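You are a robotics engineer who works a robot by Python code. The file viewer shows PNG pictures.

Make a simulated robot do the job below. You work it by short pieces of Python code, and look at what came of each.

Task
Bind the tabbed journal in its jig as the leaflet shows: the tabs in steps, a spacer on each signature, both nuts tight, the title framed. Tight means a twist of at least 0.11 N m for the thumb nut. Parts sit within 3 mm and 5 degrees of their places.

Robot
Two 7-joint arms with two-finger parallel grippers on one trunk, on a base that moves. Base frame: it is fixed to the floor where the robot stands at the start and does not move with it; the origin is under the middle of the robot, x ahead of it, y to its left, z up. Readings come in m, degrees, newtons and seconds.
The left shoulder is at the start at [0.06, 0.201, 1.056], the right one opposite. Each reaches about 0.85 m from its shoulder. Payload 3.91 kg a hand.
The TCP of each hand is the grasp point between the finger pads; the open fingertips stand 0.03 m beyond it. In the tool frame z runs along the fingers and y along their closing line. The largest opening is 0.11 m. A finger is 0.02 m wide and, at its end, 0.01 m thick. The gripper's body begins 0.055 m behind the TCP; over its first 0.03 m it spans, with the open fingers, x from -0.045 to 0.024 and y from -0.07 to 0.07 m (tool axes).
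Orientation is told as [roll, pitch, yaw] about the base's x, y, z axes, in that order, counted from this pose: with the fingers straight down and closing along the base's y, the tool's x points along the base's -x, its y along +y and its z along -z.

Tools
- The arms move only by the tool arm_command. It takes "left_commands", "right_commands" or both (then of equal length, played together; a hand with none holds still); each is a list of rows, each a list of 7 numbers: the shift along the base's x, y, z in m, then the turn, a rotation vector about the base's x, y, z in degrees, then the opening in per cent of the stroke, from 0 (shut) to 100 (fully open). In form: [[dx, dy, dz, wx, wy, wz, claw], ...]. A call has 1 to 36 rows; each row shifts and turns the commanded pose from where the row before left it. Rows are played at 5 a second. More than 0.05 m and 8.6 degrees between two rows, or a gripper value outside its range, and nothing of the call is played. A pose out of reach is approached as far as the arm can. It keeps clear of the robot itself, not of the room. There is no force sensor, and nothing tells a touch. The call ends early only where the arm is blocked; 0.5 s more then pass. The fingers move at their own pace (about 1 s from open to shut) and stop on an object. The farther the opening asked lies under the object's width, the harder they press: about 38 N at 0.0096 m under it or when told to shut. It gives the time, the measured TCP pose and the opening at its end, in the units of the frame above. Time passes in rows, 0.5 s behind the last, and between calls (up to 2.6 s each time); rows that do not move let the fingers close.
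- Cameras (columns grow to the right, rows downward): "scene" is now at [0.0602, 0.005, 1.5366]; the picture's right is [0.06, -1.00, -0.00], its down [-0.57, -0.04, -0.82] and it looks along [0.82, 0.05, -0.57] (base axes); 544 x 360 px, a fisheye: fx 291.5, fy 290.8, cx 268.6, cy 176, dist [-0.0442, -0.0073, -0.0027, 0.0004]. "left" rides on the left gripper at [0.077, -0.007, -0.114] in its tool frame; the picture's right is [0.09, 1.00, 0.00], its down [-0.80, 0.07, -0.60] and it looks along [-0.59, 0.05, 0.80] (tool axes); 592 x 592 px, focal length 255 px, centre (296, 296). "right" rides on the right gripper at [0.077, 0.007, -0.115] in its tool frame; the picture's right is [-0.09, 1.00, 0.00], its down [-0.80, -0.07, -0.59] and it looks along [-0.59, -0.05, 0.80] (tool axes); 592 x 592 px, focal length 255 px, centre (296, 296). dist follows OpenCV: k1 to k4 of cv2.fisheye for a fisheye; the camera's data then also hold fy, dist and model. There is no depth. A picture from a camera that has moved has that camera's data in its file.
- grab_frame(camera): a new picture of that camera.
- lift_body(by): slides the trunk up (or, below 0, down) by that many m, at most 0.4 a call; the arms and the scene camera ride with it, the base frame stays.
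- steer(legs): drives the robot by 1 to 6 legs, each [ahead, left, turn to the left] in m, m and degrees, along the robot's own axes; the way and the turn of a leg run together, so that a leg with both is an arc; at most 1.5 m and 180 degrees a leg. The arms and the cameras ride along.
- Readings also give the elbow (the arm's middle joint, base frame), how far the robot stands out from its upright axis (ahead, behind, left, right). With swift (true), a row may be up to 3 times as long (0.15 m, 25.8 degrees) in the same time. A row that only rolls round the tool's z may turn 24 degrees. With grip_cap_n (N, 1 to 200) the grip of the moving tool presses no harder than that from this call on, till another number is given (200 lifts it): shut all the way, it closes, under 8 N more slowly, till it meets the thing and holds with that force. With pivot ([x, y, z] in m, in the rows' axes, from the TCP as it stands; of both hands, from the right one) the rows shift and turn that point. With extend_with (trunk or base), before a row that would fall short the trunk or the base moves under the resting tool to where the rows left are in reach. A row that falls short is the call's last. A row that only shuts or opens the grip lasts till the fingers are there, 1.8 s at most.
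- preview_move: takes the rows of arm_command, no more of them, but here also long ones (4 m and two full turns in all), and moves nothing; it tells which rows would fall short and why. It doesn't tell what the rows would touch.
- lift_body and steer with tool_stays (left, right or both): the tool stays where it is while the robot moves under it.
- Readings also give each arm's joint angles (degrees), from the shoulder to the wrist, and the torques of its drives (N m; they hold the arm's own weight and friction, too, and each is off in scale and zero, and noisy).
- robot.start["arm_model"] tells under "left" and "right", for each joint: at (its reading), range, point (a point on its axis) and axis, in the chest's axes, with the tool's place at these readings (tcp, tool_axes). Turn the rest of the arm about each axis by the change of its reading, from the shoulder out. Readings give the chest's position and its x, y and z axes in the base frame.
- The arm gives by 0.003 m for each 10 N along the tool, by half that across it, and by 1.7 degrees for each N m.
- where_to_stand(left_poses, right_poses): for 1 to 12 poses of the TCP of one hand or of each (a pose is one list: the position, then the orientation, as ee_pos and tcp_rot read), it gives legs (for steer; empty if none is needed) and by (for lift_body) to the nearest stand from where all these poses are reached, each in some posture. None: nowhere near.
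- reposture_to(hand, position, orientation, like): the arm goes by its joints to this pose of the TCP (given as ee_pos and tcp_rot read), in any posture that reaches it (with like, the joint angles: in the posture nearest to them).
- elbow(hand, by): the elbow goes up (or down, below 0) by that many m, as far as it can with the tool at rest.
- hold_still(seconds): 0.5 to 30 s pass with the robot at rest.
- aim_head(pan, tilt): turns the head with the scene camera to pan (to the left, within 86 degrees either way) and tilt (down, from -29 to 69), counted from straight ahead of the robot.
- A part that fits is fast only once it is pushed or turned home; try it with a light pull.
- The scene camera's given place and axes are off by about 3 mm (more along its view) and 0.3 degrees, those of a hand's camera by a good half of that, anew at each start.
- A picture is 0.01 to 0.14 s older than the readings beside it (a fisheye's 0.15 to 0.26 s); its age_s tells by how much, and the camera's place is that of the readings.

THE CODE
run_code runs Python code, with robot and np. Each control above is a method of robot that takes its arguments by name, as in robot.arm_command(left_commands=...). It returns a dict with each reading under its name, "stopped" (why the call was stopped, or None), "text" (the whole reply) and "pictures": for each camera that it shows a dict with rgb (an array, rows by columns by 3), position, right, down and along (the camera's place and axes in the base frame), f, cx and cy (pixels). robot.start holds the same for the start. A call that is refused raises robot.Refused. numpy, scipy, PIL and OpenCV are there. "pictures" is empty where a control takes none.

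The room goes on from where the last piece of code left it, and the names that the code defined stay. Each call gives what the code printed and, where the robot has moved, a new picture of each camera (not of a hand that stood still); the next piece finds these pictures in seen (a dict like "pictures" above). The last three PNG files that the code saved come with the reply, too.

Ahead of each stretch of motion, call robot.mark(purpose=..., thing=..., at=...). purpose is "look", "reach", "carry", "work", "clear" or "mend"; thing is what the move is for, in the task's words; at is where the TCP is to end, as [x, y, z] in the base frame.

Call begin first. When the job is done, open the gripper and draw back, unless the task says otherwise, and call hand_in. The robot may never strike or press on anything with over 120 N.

Request:
begin()

```text
The code runs in /workdir/runs/start0.
clock: 0.0
left_ee_pos: [0.4311, 0.1085, 1.0713]
left_tcp_rot: [0.0, 0.1, 0.0]
left_opening: 0.1099
left_joint angles: [-22.2, 21.7, 1.9, 94.7, -19.9, 73.1, 31.4]
left_joint torques: [-4.59, -8.94, 3.74, -4.76, -0.04, 0.23, -0.01]
left_elbow: [0.178, 0.2658, 1.3669]
right_ee_pos: [0.3619, -0.2613, 1.1469]
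right_tcp_rot: [0.0, -0.1, 0.0]
right_opening: 0.1102
right_joint angles: [8.6, -1.1, 17.0, 98.5, -19.6, 85.8, 10.5]
right_joint torques: [-1.73, -6.73, 2.23, -6.08, 0.07, 0.06, -0.02]
right_elbow: [0.0516, -0.3168, 1.3741]
trunk travel left (down, up): [-0.5, 0.09]
robot x, y, heading: [-0.0038, -0.0006, -0.1]
stands out: [0.484, 0.287, 0.334, 0.383]
chest position: [0.0015, -0.0011, 1.0561]
chest axes: [[1.0, 0.0, -0.0014], [0.0, 1.0, 0.0003], [0.0014, -0.0003, 1.0]]
head pan, tilt: [3.6, 34.7]
at 0 s; pictures: scene, right, left
```

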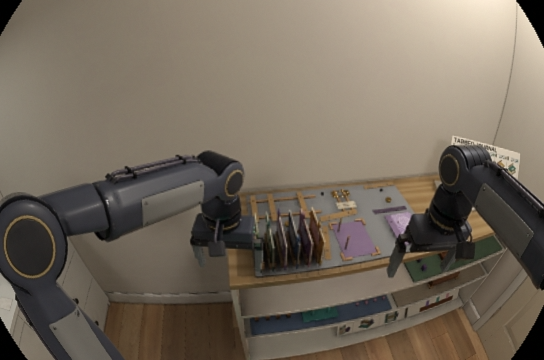

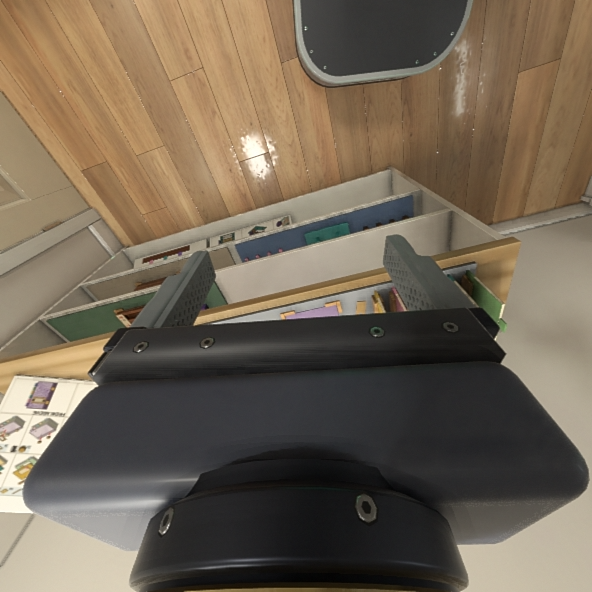

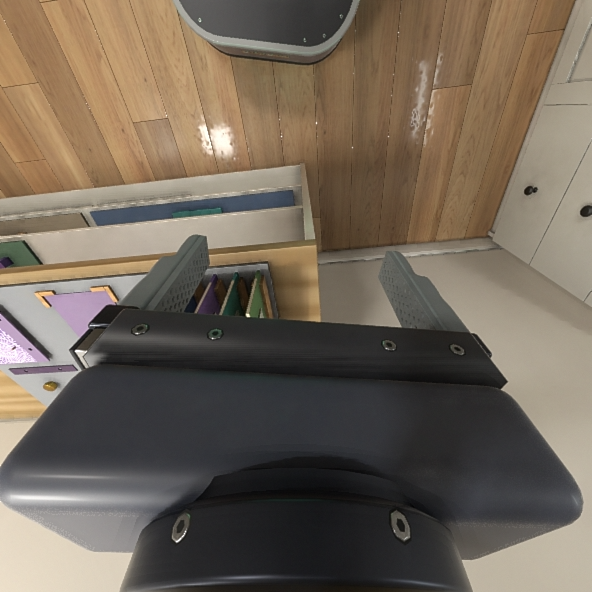

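```python
import pprint, os
s=robot.start
for k,v in s.items():
    if k not in('pictures','text'):
        print(k, pprint.pformat(v,width=200))
for c,p in s['pictures'].items():
    print(c,{k:v for k,v in p.items() if k!='rgb'})
print([m for m in dir(robot) if not m.startswith('_')])
print(os.listdir('.'))
from PIL import Image
im=Image.fromarray(s['pictures']['scene']['rgb'])
im.crop((220,120,544,340)).resize((324*4,220*4),Image.LANCZOS).save('a.png')
im=Image.fromarray(s['pictures']['right']['rgb'])
im.crop((0,360,120,530)).resize((120*6,170*6),Image.LANCZOS).rotate(180).save('b.png')
```

```text
stopped None
clock 0.0
left_ee_pos [0.4311, 0.1085, 1.0713]
left_tcp_rot [0.0, 0.1, 0.0]
left_opening 0.1099
left_joint angles [-22.2, 21.7, 1.9, 94.7, -19.9, 73.1, 31.4]
left_joint torques [-4.59, -8.94, 3.74, -4.76, -0.04, 0.23, -0.01]
left_elbow [0.178, 0.2658, 1.3669]
right_ee_pos [0.3619, -0.2613, 1.1469]
right_tcp_rot [0.0, -0.1, 0.0]
right_opening 0.1102
right_joint angles [8.6, -1.1, 17.0, 98.5, -19.6, 85.8, 10.5]
right_joint torques [-1.73, -6.73, 2.23, -6.08, 0.07, 0.06, -0.02]
right_elbow [0.0516, -0.3168, 1.3741]
trunk travel left (down, up) [-0.5, 0.09]
robot x, y, heading [-0.0038, -0.0006, -0.1]
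stands out [0.484, 0.287, 0.334, 0.383]
chest position [0.0015, -0.0011, 1.0561]
chest axes [[1.0, 0.0, -0.0014], [0.0, 1.0, 0.0003], [0.0014, -0.0003, 1.0]]
head pan, tilt [3.6, 34.7]
arm_model {'left': {'at': [-22.18, 21.69, 1.92, 94.66, -19.86, 73.1, 31.41],
          'axis': [[-0.0013, 0.3432, 0.9393],
                   [0.3779, 0.8698, -0.3173],
                   [-0.341, -0.1878, -0.9211],
                   [0.4065, 0.854, -0.3247],
                   [-0.8171, 0.4989, 0.2891],
                   [0.5213, 0.8534, 0.0006],
                   [-0.0017, 0.0003, 1.0]],
          'point': [[0.0588, 0.1465, -0.1509],
                    [0.0585, 0.2018, 0.0002],
                    [0.0931, 0.2208, 0.0936],
                    [0.1738, 0.2653, 0.3116],
                    [0.2554, 0.2155, 0.2827],
                    [0.4287, 0.1096, 0.2214],
                    [0.4289, 0.1096, 0.1514]],
          'range': [[-129.0, 129.0], [-84.0, 118.0], [-147.0, 147.0], [2.0, 152.0], [-164.0, 164.0], [-115.0, 115.0], [-172.0, 172.0]],
          'slides': [False, False, False, False, False, False, False],
          'tcp': [0.4291, 0.1096, 0.0164],
          'tool_axes': [[-1.0, 0.0001, -0.0017], [0.0001, 1.0, -0.0003], [0.0017, -0.0003, -1.0]]},
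 'right': {'at': [8.63, -1.14, 17.02, 98.46, -19.6, 85.79, 10.48],
           'axis': [[0.0013, 0.3426, -0.9395],
                    [0.1496, 0.9288, 0.3389],
                    [-0.021, -0.3397, 0.9403],
                    [-0.1463, 0.9314, 0.3332],
                    [0.9814, 0.1791, -0.0698],
                    [-0.1797, 0.9837, -0.0014],
                    [0.0039, -0.0008, -1.0]],
           'point': [[0.0588, -0.1459, -0.1508],
                     [0.0585, -0.2011, 0.0004],
                     [0.0564, -0.2355, 0.0957],
                     [0.0514, -0.3159, 0.3182],
                     [0.1494, -0.298, 0.3112],
                     [0.3576, -0.26, 0.2964],
                     [0.3579, -0.26, 0.2264]],
           'range': [[-129.0, 129.0], [-84.0, 118.0], [-147.0, 147.0], [2.0, 152.0], [-164.0, 164.0], [-115.0, 115.0], [-172.0, 172.0]],
           'slides': [False, False, False, False, False, False, False],
           'tcp': [0.3584, -0.2601, 0.0914],
           'tool_axes': [[-1.0, 0.0023, -0.0039], [0.0023, 1.0, -0.0007], [0.0039, -0.0008, -1.0]]}}
scene {'position': array([0.0602, 0.005 , 1.5366]), 'right': array([ 6.200e-02, -9.981e-01, -4.000e-04]), 'down': array([-0.5689, -0.035 , -0.8216]), 'along': array([ 0.82  ,  0.0512, -0.57  ]), 'f': 291.5, 'cx': 268.6, 'cy': 176.0, 'fy': 290.8, 'dist': array([-0.0442, -0.0073, -0.0027,  0.0004]), 'model': 'fisheye', 'age_s': 0.191}
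right {'position': array([ 0.2843, -0.2535,  1.2582]), 'right': array([8.93e-02, 9.96e-01, 8.00e-04]), 'down': array([ 0.8001, -0.0722,  0.5956]), 'along': array([ 0.5932, -0.0525, -0.8033]), 'f': 254.7, 'cx': 296.0, 'cy': 296.0, 'age_s': 0.041}
left {'position': array([0.3551, 0.1017, 1.1862]), 'right': array([-8.840e-02,  9.961e-01,  7.000e-04]), 'down': array([0.802 , 0.0708, 0.5931]), 'along': array([ 0.5908,  0.0531, -0.8051]), 'f': 254.7, 'cx': 296.0, 'cy': 296.0, 'age_s': 0.029}
['Refused', 'start']
['now.json', '.link', '.new', '.mark', '.shown', 'printed.txt', 'pics']
at 0 s; pictures: a.png, b.png
```

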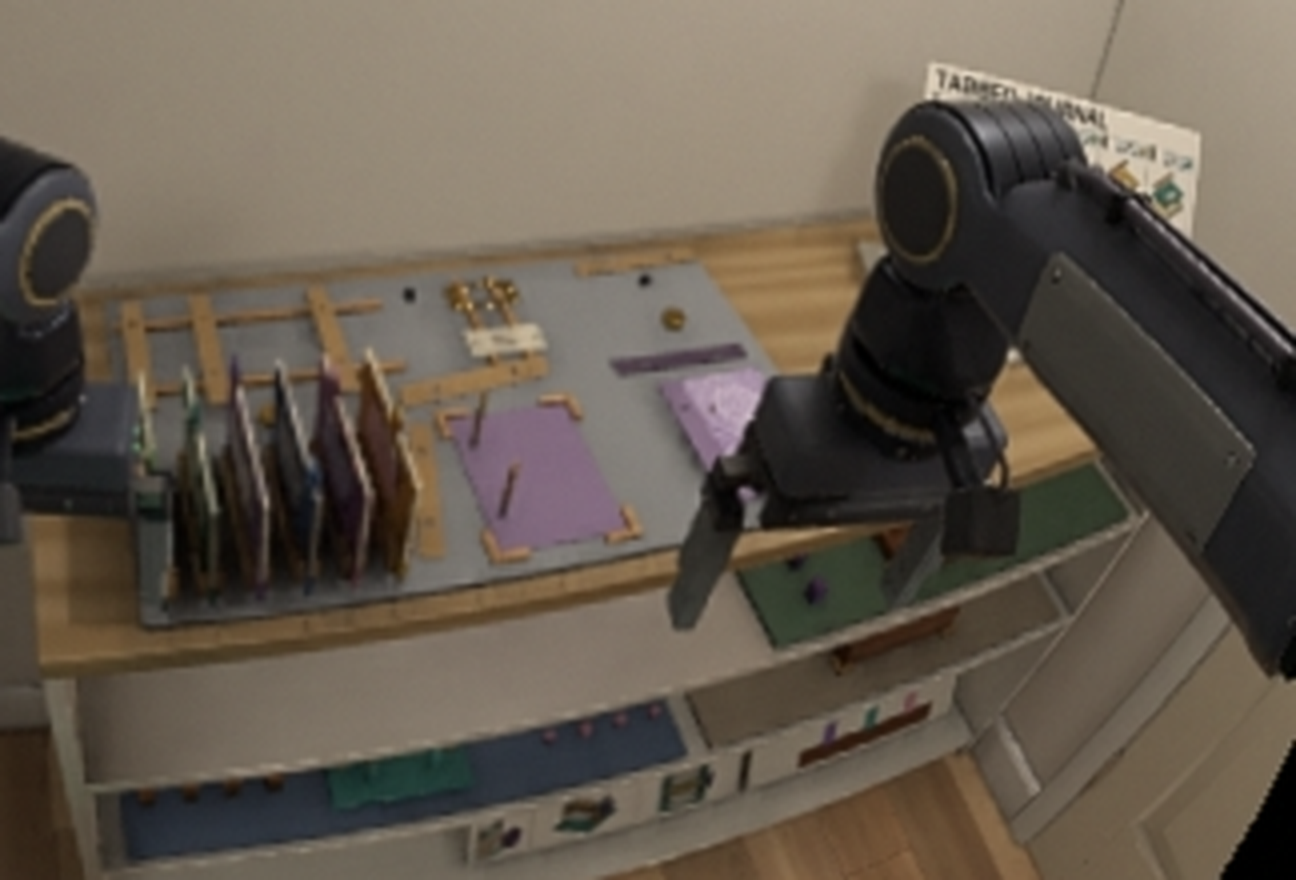

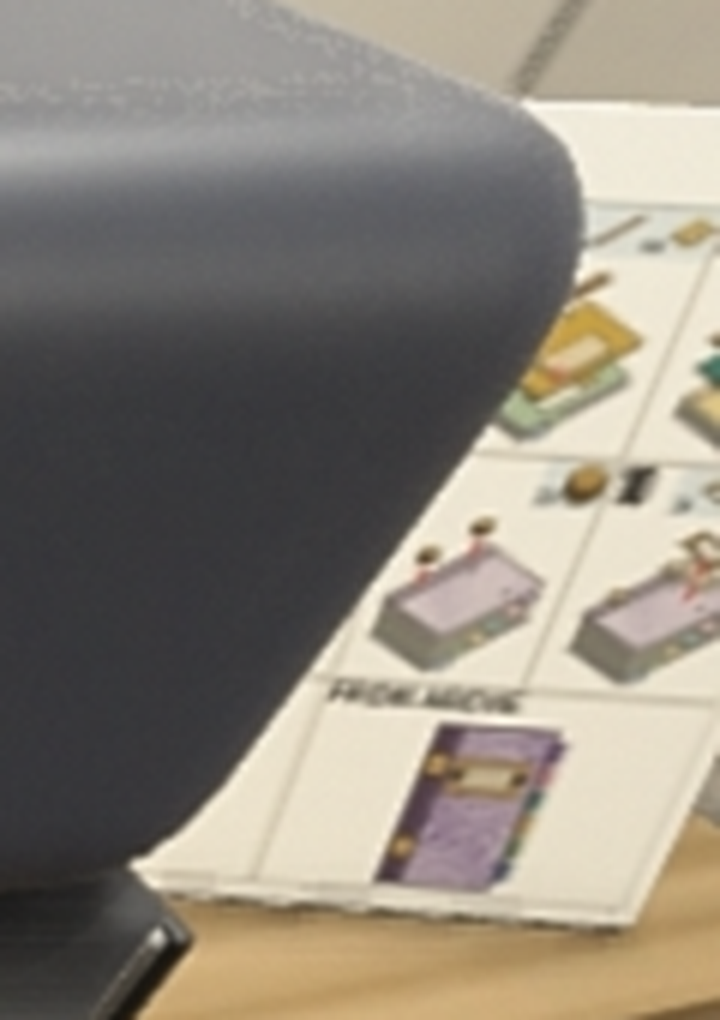

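```python
open('/workdir/h.py','w').write('''
import numpy as np, cv2
from PIL import Image, ImageDraw
from scipy.spatial.transform import Rotation as Rot
def camR(p): 
    return np.stack([p['right'],p['down'],p['along']],1)
def ray(p,u,v):
    if p.get('model')=='fisheye':
        x=(u-p['cx'])/p['f']; y=(v-p['cy'])/p['fy']
        td=np.hypot(x,y); k=p['dist']; t=td
        for i in range(30):
            t=td/(1+k[0]*t**2+k[1]*t**4+k[2]*t**6+k[3]*t**8)
        d=np.array([x/max(td,1e-9)*np.sin(t),y/max(td,1e-9)*np.sin(t),np.cos(t)])
    else:
        d=np.array([(u-p['cx'])/p['f'],(v-p['cy'])/p['f'],1.])
    d=camR(p)@d
    return d/np.linalg.norm(d)
def proj(p,X):
    X=np.asarray(X,float)
    c=(X-p['position'])@camR(p)
    if p.get('model')=='fisheye':
        r=np.hypot(c[...,0],c[...,1]); t=np.arctan2(r,c[...,2]); k=p['dist']
        td=t*(1+k[0]*t**2+k[1]*t**4+k[2]*t**6+k[3]*t**8)
        return np.stack([p['cx']+p['f']*td*c[...,0]/np.maximum(r,1e-9),p['cy']+p['fy']*td*c[...,1]/np.maximum(r,1e-9)],-1)
    z=np.where(c[...,2]>1e-4,c[...,2],1e-4)
    return np.stack([p['cx']+p['f']*c[...,0]/z,p['cy']+p['f']*c[...,1]/z],-1)
def onz(p,u,v,z):
    d=ray(p,u,v); return p['position']+d*(z-p['position'][2])/d[2]
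def tri(obs):
    A=np.zeros((3,3)); b=np.zeros(3)
    for p,u,v in obs:
        d=ray(p,u,v); M=np.eye(3)-np.outer(d,d); A+=M; b+=M@p['position']
    X=np.linalg.solve(A,b)
    return X,[np.round(proj(p,X)-[u,v],1).tolist() for p,u,v in obs]
def crop(p,box,k,name,grid=None,gamma=1.0,rot=False,pts=None):
    rgb=p['rgb'] if isinstance(p,dict) else p
    if gamma!=1: rgb=(255*(rgb/255.)**gamma).astype(np.uint8)
    x0,y0,x1,y1=box
    im=Image.fromarray(rgb).crop(box).resize((int((x1-x0)*k),int((y1-y0)*k)),Image.BICUBIC)
    d=ImageDraw.Draw(im)
    if grid:
        for x in range((x0//grid+1)*grid,x1,grid):
            X=(x-x0+.5)*k; d.line([X,0,X,8],fill=(255,255,0)); d.text((X+2,8),str(x),fill=(255,255,0))
            for y in range((y0//grid+1)*grid,y1,grid):
                Y=(y-y0+.5)*k; d.line([X-2,Y,X+2,Y],fill=(0,255,255)); d.line([X,Y-2,X,Y+2],fill=(0,255,255))
        for y in range((y0//grid+1)*grid,y1,grid):
            Y=(y-y0+.5)*k; d.line([0,Y,8,Y],fill=(255,255,0)); d.text((10,Y-5),str(y),fill=(255,255,0))
    if pts is not None:
        for q in pts:
            X=(q[0]-x0+.5)*k;Y=(q[1]-y0+.5)*k
            d.ellipse([X-2,Y-2,X+2,Y+2],outline=(255,0,0))
    if rot: im=im.rotate(180)
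    if name: im.save(name)
    return im
R0=np.diag([-1.,1,-1])
def rpy2R(r): return Rot.from_euler('xyz',r,degrees=True).as_matrix()@R0
def R2rpy(R): return Rot.from_matrix(R@R0).as_euler('xyz',degrees=True)
''')
exec(open('/workdir/h.py').read())
P0=s['pictures']
crop(P0['left'],(0,220,340,430),4,'a.png',grid=20)
crop(P0['scene'],(220,170,420,300),7,'b.png',grid=10)
print(tri([(P0['left'],316,243),(P0['scene'],230,286)]))
print(tri([(P0['left'],50,386),(P0['scene'],388,199.5)]))
```

```text
(array([0.51432551, 0.14507164, 0.832545  ]), [[-0.7, 0.2], [-0.4, 0.1]])
(array([ 0.92640453, -0.42099716,  0.83555534]), [[0.2, 1.7], [0.3, 0.9]])
at 0 s; pictures: a.png, b.png
```

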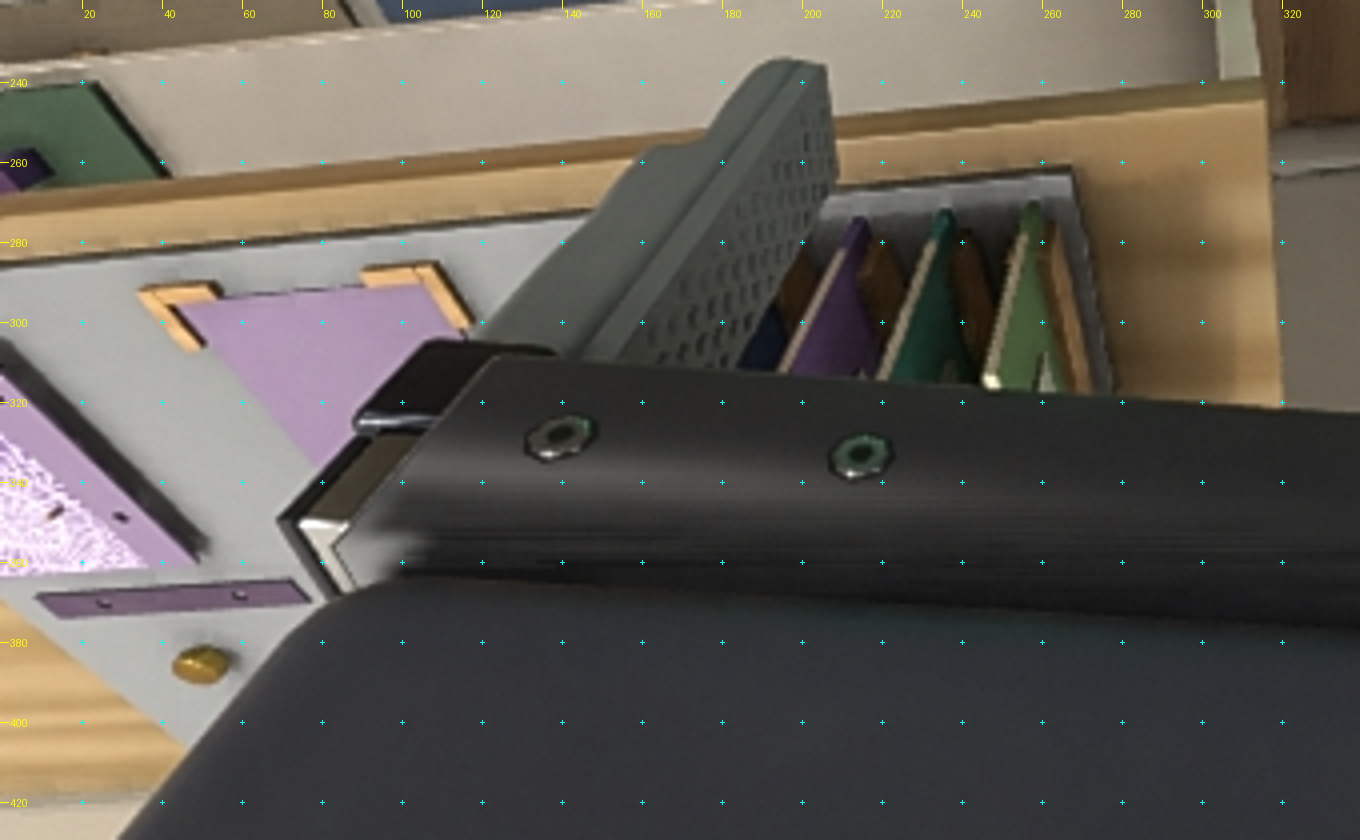

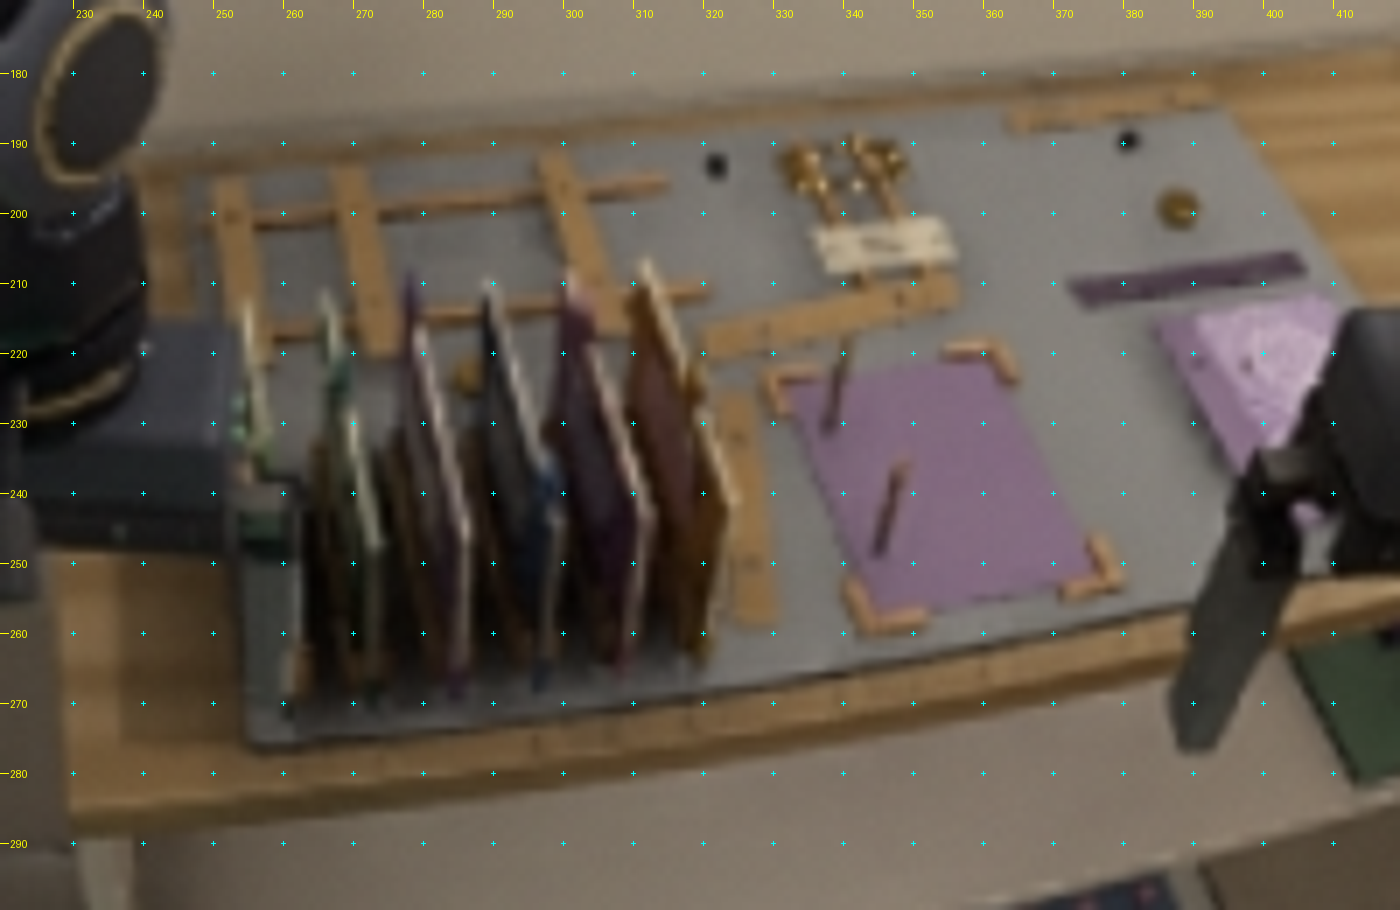

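```python
open('/workdir/h.py','a').write('''
def ortho(p,z,xr,yr,res,name=None,grid=0.05,M=None,gamma=1.0):
    # image up = +x, left = +y ; M optional 4x4 frame->base
    xs=np.arange(xr[1],xr[0],-res); ys=np.arange(yr[1],yr[0],-res)
    X,Y=np.meshgrid(xs,ys,indexing='ij')
    P=np.stack([X,Y,np.full_like(X,z)],-1)
    if M is not None: P=P@M[:3,:3].T+M[:3,3]
    uv=proj(p,P).astype(np.float32)
    img=cv2.remap(p['rgb'],uv[...,0],uv[...,1],cv2.INTER_CUBIC)
    if gamma!=1: img=(255*(img/255.)**gamma).astype(np.uint8)
    im=Image.fromarray(img); d=ImageDraw.Draw(im)
    if grid:
        gx=np.arange(np.ceil(xr[0]/grid),np.floor(xr[1]/grid)+1)*grid
        gy=np.arange(np.ceil(yr[0]/grid),np.floor(yr[1]/grid)+1)*grid
        for x in gx:
            V=(xr[1]-x)/res; d.text((2,V-5),'%.3f'%x,fill=(255,255,0))
            for y in gy:
                U=(yr[1]-y)/res; d.line([U-2,V,U+2,V],fill=(0,255,255)); d.line([U,V-2,U,V+2],fill=(0,255,255))
        for y in gy:
            U=(yr[1]-y)/res; d.text((U-14,2),'%.3f'%y,fill=(255,255,0))
    if name: im.save(name)
    return im
def grab(cam,n=1):
    ps=[robot.grab_frame(camera=cam)['pictures'][cam] for i in range(n)]
    p=dict(ps[-1]); p['rgb']=np.mean([q['rgb'] for q in ps],0).round().astype(np.uint8)
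    return p
''')
exec(open('/workdir/h.py').read())
S0=grab('scene',8)
ortho(S0,0.835,(0.45,1.2),(-1.1,0.25),0.001,'a.png',grid=0.1)
for u,v in [(453,136),(520,153),(518,178)]:
    print(ray(S0,u,v))
crop(P0['right'],(0,360,120,530),6,'b.png',grid=20)
crop(S0,(420,120,544,230),8,'c.png',grid=10)
```

```text
[ 0.75864155 -0.55395482 -0.34292427]
[ 0.5963088  -0.74709003 -0.29372147]
[ 0.55943295 -0.74503854 -0.36325246]
at 0 s; pictures: a.png, b.png, c.png
```

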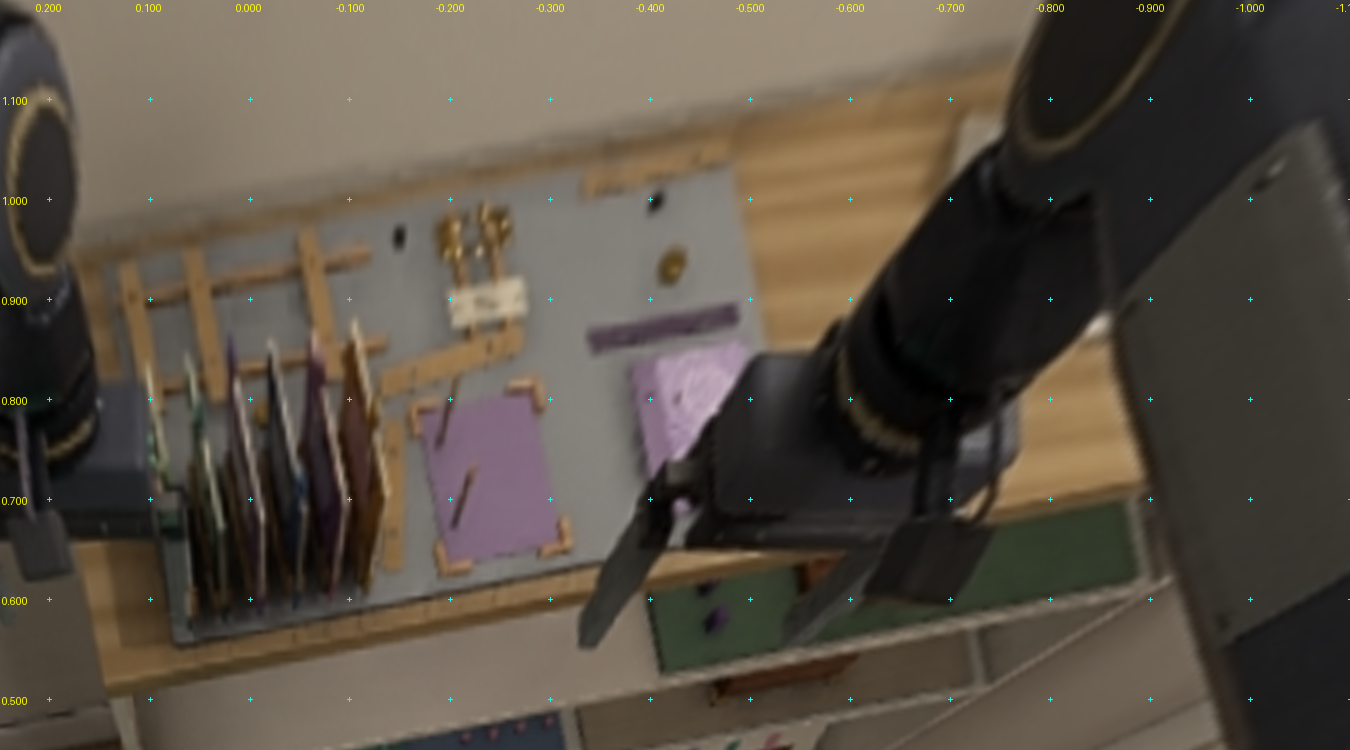

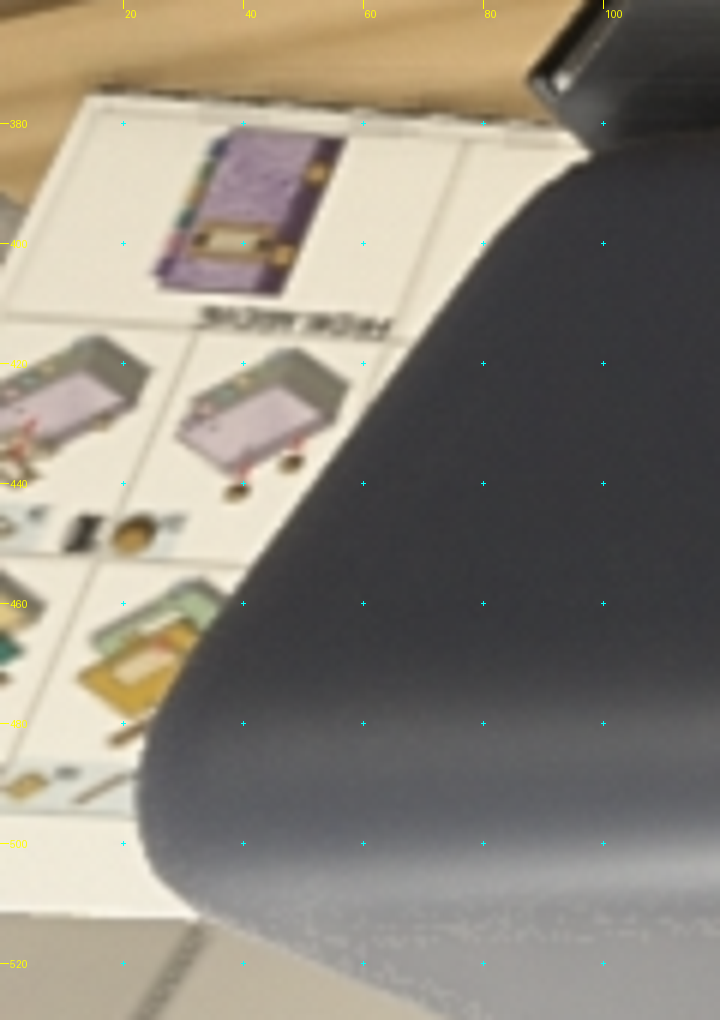

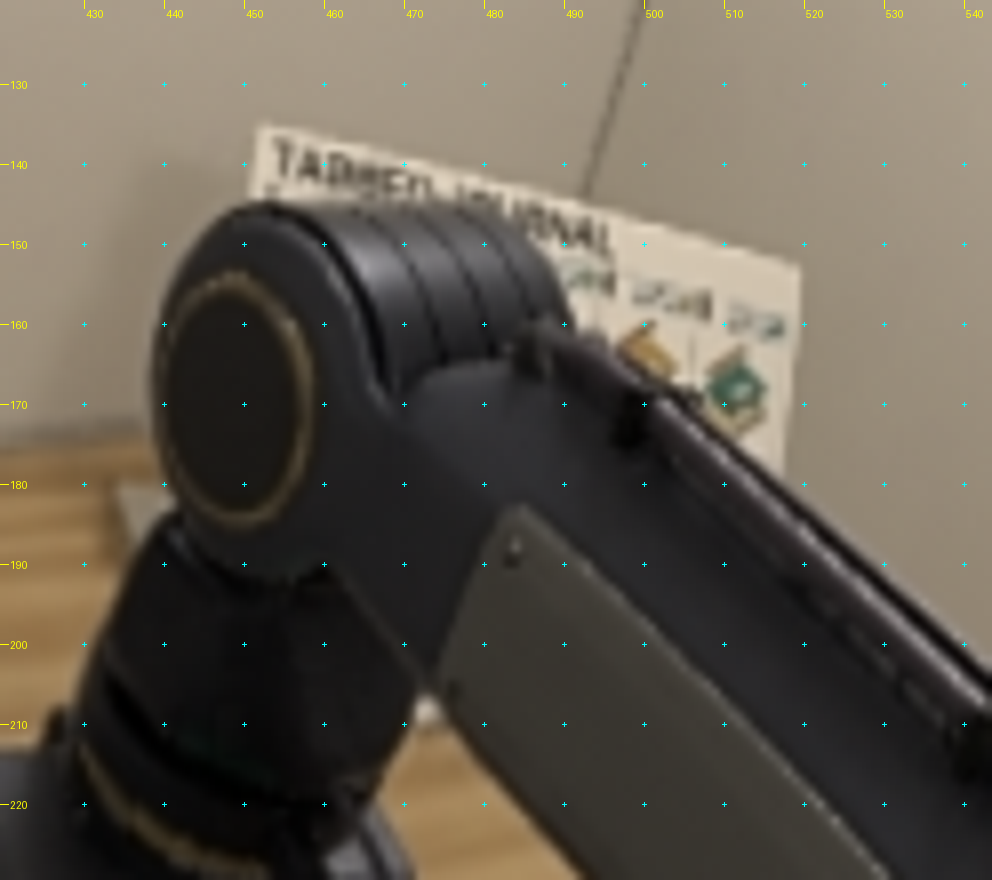

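```python
crop(P0['left'],(160,0,380,80),5,'a.png',grid=10)
crop(P0['right'],(280,0,500,100),5,'b.png',grid=10)
print(tri([(P0['right'],14,376),(S0,472,208)]))
print(tri([(P0['left'],304,39),(P0['right'],0,0)]))
for u,v in [(14,376),(90,382)]: print(onz(P0['right'],u,v,0.83))
for u,v in [(230,286),(300,280),(370,268),(440,251),(493,236)]: print(onz(S0,u,v,0.83))
for u,v in [(316,244),(210,254),(150,259),(0,273)]: print('L',onz(P0['left'],u,v,0.83))
for u,v in [(518,240),(440,258),(380,272),(220,312),(0,365)]: print('R',onz(P0['right'],u,v,0.83))
for z in (0,0.1,0.2,0.3):
    print(z,onz(P0['left'],270,60,z),onz(P0['left'],313,63,z),onz(P0['right'],330,86,z),onz(P0['right'],430,72,z))
```

```text
(array([ 0.34731661, -0.31735932,  1.24762926]), [[-18.0, 172.2], [0.2, 19.0]])
(array([0.43126309, 0.09830138, 1.72638335]), [[-24815.9, 971236.9], [927130.3, 945322.4]])
[ 0.80168079 -1.07084318  0.83      ]
[ 0.846242   -0.88029823  0.83      ]
[0.51637566 0.14454111 0.83      ]
[ 0.5513623  -0.05569508  0.83      ]
[ 0.59492723 -0.27678154  0.83      ]
[ 0.65007727 -0.56305391  0.83      ]
[ 0.70023432 -0.87981988  0.83      ]
L [0.51668258 0.1466466  0.83      ]
L [ 0.54772565 -0.0146133   0.83      ]
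L [ 0.56481366 -0.10929424  0.83      ]
L [ 0.61251391 -0.35870725  0.83      ]
R [0.51139995 0.12789038 0.83      ]
R [ 0.53607781 -0.00313167  0.83      ]
R [ 0.55705085 -0.11256206  0.83      ]
R [ 0.62904887 -0.45148662  0.83      ]
R [ 0.75465874 -1.07247188  0.83      ]
0 [0.22963208 0.00171978 0.        ] [0.224149   0.14995079 0.        ] [ 0.23125908 -0.11741545  0.        ] [0.22409783 0.25388317 0.        ]
0.1 [0.24020938 0.01014839 0.1       ] [0.23518854 0.14588311 0.1       ] [ 0.2354747  -0.12823126  0.1       ] [0.22888261 0.21355706 0.1       ]
0.2 [0.25078668 0.01857701 0.2       ] [0.24622808 0.14181543 0.2       ] [ 0.23969032 -0.13904708  0.2       ] [0.2336674  0.17323094 0.2       ]
0.3 [0.26136398 0.02700562 0.3       ] [0.25726762 0.13774776 0.3       ] [ 0.24390594 -0.14986289  0.3       ] [0.23845218 0.13290483 0.3       ]
at 0 s; pictures: a.png, b.png
```

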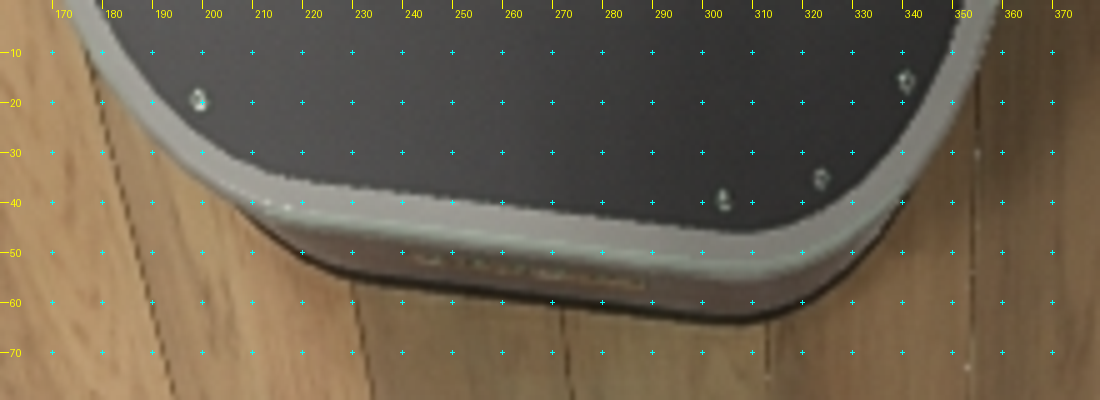

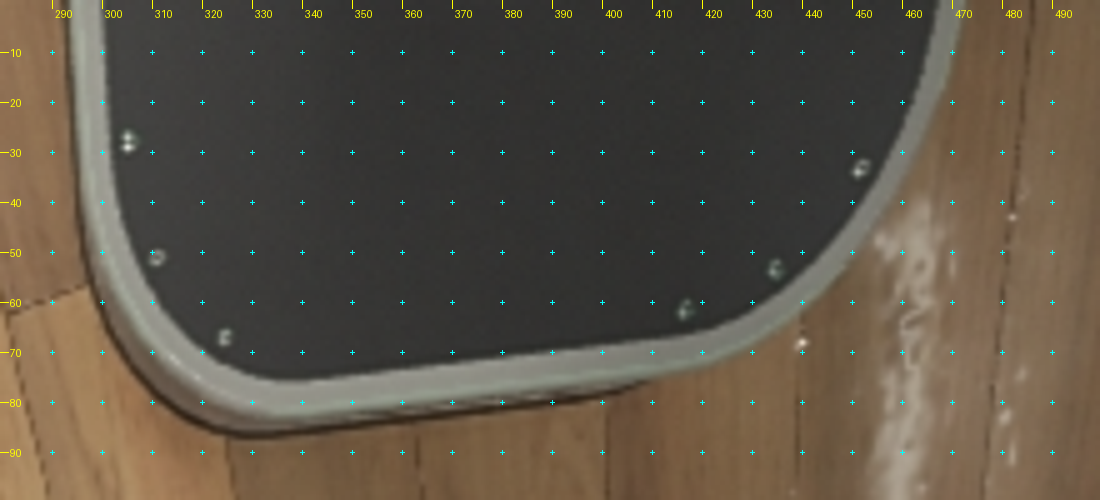

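```python
th=np.radians(10.8); A=np.array([np.cos(th),np.sin(th),0]); L=np.array([-np.sin(th),np.cos(th),0])
O=np.array([0.516,0.146,0])
tg=O-0.31*A-0.37*L
d=tg[:2]-np.array([-0.0038,-0.0006]); h=-th/2
leg=[d[0]*np.cos(h)-d[1]*np.sin(h), d[0]*np.sin(h)+d[1]*np.cos(h), 10.9]
print(tg,leg)
robot.mark(purpose="reach",thing="journal jig on the bench",at=list(map(float,tg+0.36*A-0.26*L+[0,0,1.147])))
r=robot.steer(legs=[[float(x) for x in leg]])
print(r['text'])
```

```text
[ 0.28082204 -0.27553449  0.        ] [np.float64(0.25748525483407075), np.float64(-0.3004996212840313), 10.9]
clock: 2.5
left_ee_pos: [0.6895, -0.0681, 1.07]
left_tcp_rot: [0.0, 0.0, 12.1]
left_opening: 0.1099
left_joint angles: [-22.2, 21.5, 1.9, 94.8, -19.9, 73.2, 31.4]
left_joint torques: [-5.18, -8.18, 3.9, -5.01, -0.03, 0.25, 0.04]
left_elbow: [0.4068, 0.0311, 1.3649]
right_ee_pos: [0.6983, -0.4433, 1.1475]
right_tcp_rot: [0.0, 0.0, 11.8]
right_opening: 0.1102
right_joint angles: [8.6, -1.3, 17.1, 98.5, -19.5, 85.9, 10.5]
right_joint torques: [-1.17, -5.56, 1.74, -6.5, -0.11, -0.06, -0.03]
right_elbow: [0.4094, -0.5655, 1.3739]
trunk travel left (down, up): [-0.5, 0.09]
robot x, y, heading: [0.2924, -0.2644, 12.1]
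stands out: [0.482, 0.287, 0.336, 0.382]
chest position: [0.2923, -0.264, 1.0561]
chest axes: [[0.9781, 0.2079, -0.0007], [-0.2079, 0.9781, -0.0004], [0.0006, 0.0005, 1.0]]
head pan, tilt: [3.6, 34.7]
at 3 s; pictures: scene, right, left
```

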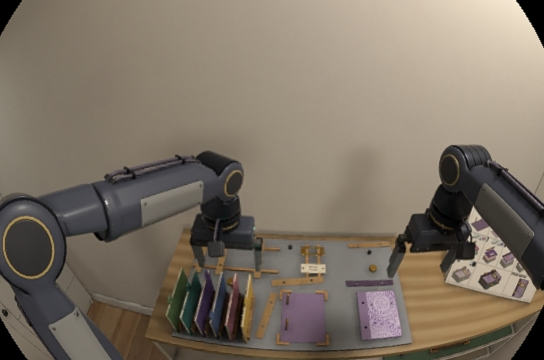

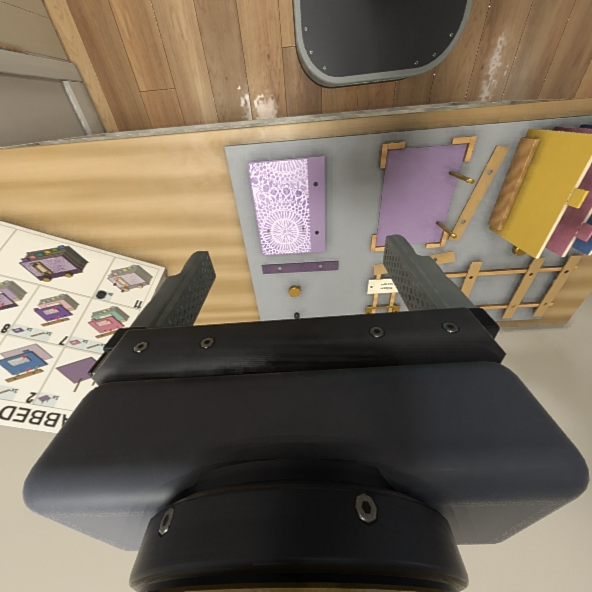

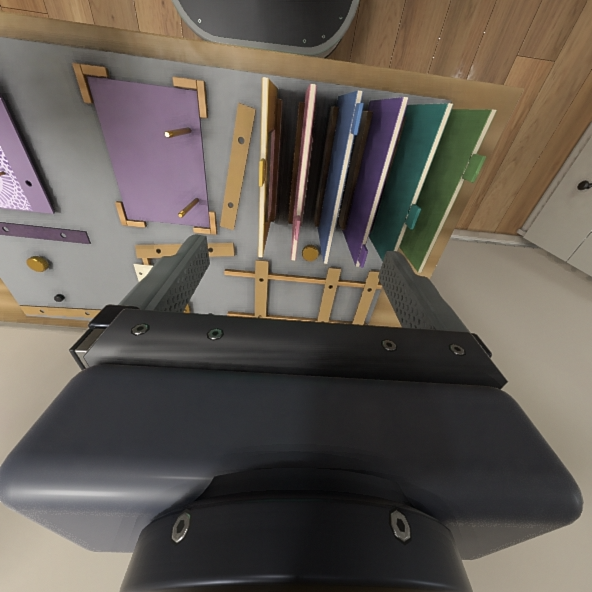

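```python
S1=grab('scene',6); L1=grab('left',6); R1=grab('right',6)
crop(L1,(0,30,300,330),4,'a.png',grid=20)
crop(L1,(220,50,520,350),4,'b.png',grid=20)
crop(R1,(0,210,180,440),5,'c.png',rot=True)
```

```text
at 3 s; pictures: a.png, b.png, c.png
```

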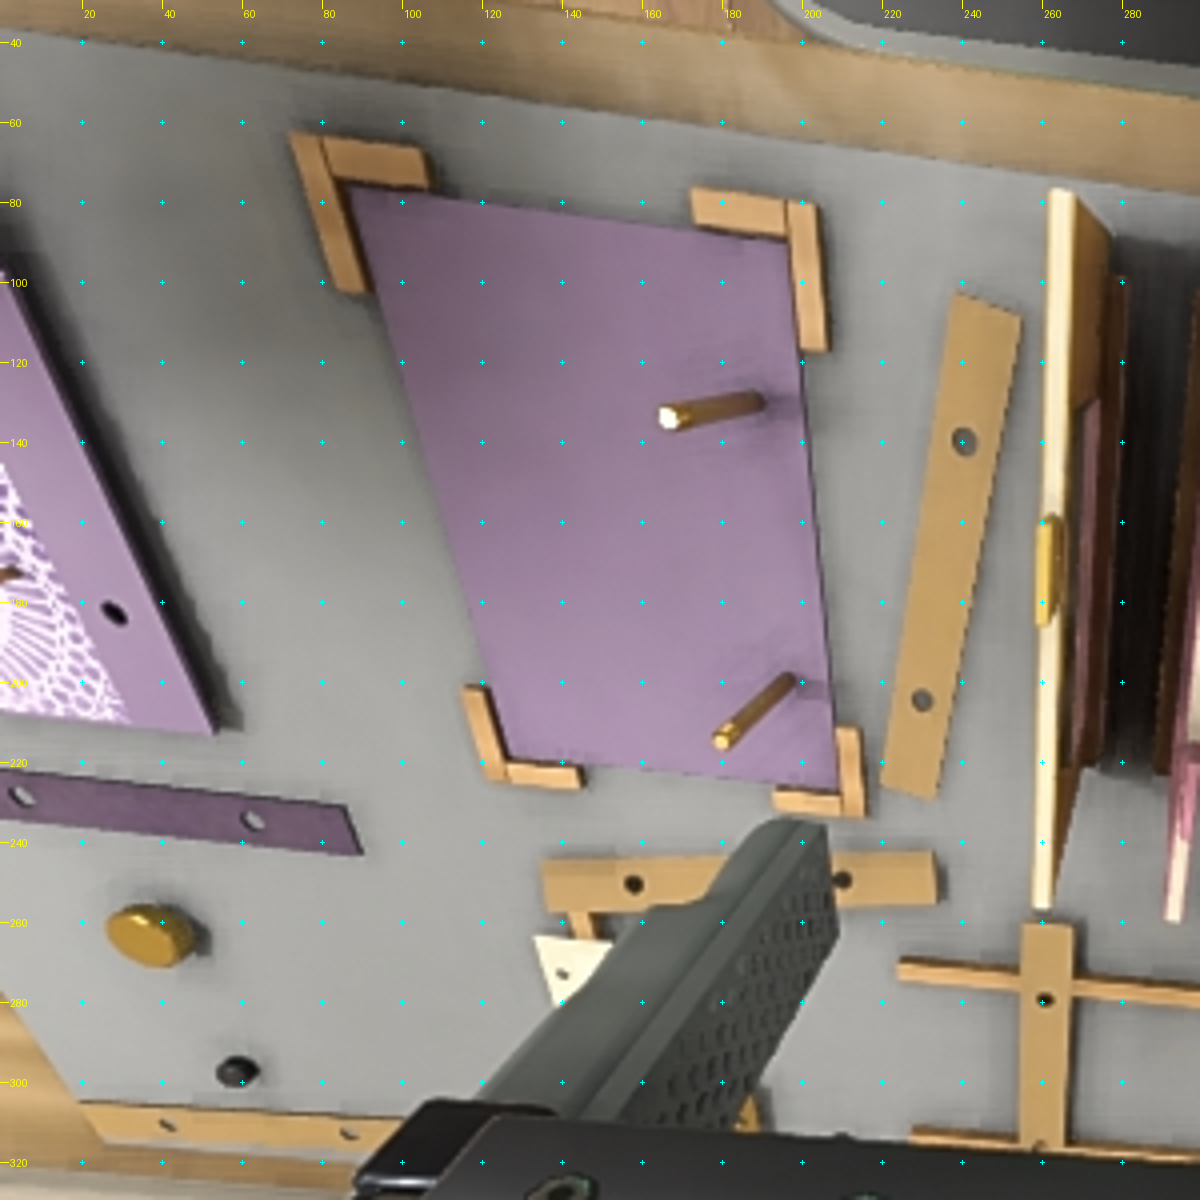

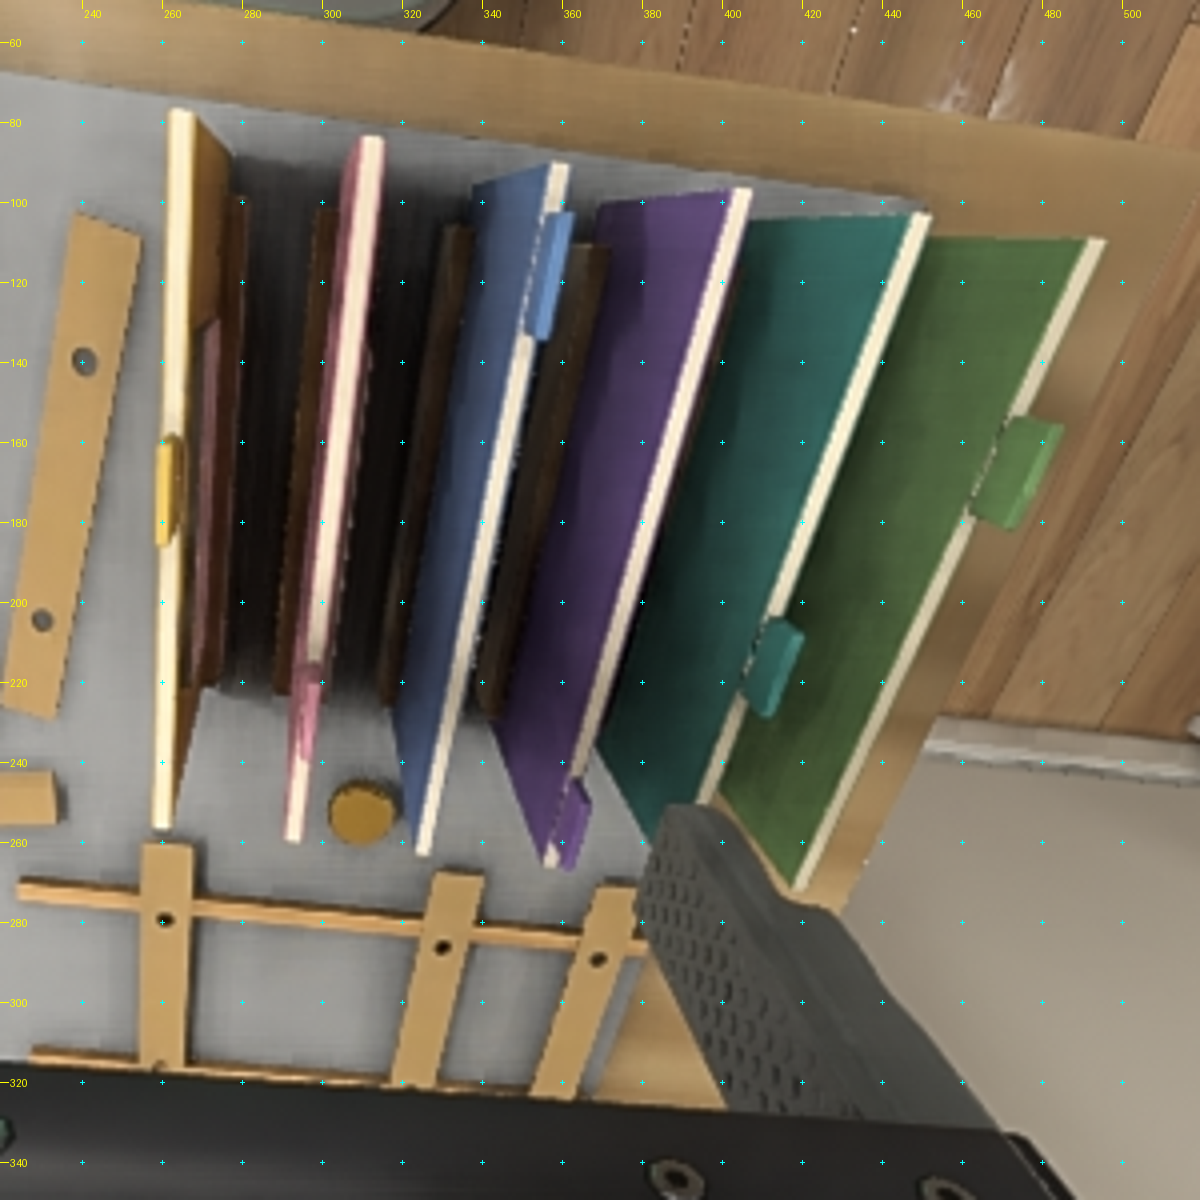

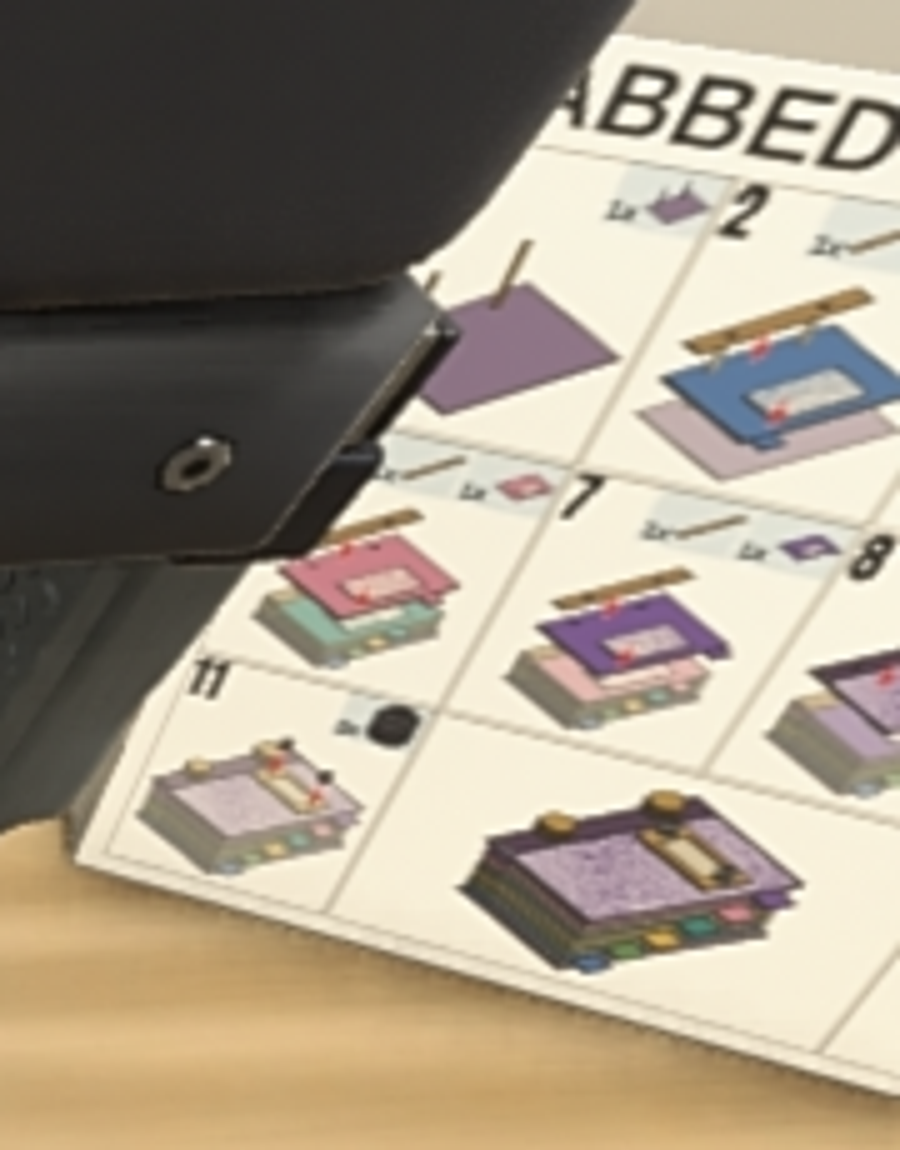

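```python
crop(S1,(424,190,544,320),8,'a.png',grid=10)
crop(R1,(0,210,180,440),5,'b.png',grid=20)
crop(S1,(140,220,420,360),5,'c.png',grid=10)
print(tri([(R1,165,267),(S1,446,282)]))
print(onz(S1,530,303,0.835), onz(S1,446,282,0.835))
print(tri([(P0['right'],14,376),(S1,530,303)]))
print(tri([(S0,452,135),(R1,60,433)]))
print(S1['position'],S0['position'])
```

```text
(array([ 0.85911273, -0.64692399,  0.88979479]), [[-0.8, -0.5], [-0.3, -0.2]])
[ 0.80578713 -1.08874101  0.835     ] [ 0.90155749 -0.68208693  0.835     ]
(array([ 0.82612999, -1.11738834,  0.8079633 ]), [[-2.1, -0.4], [-0.7, -0.5]])
(array([ 2.25216605, -1.59197309,  0.56076227]), [[1.1, -0.4], [3.0, -0.9]])
[ 0.3484 -0.2469  1.5366] [0.0602 0.005  1.5366]
at 3 s; pictures: a.png, b.png, c.png
```

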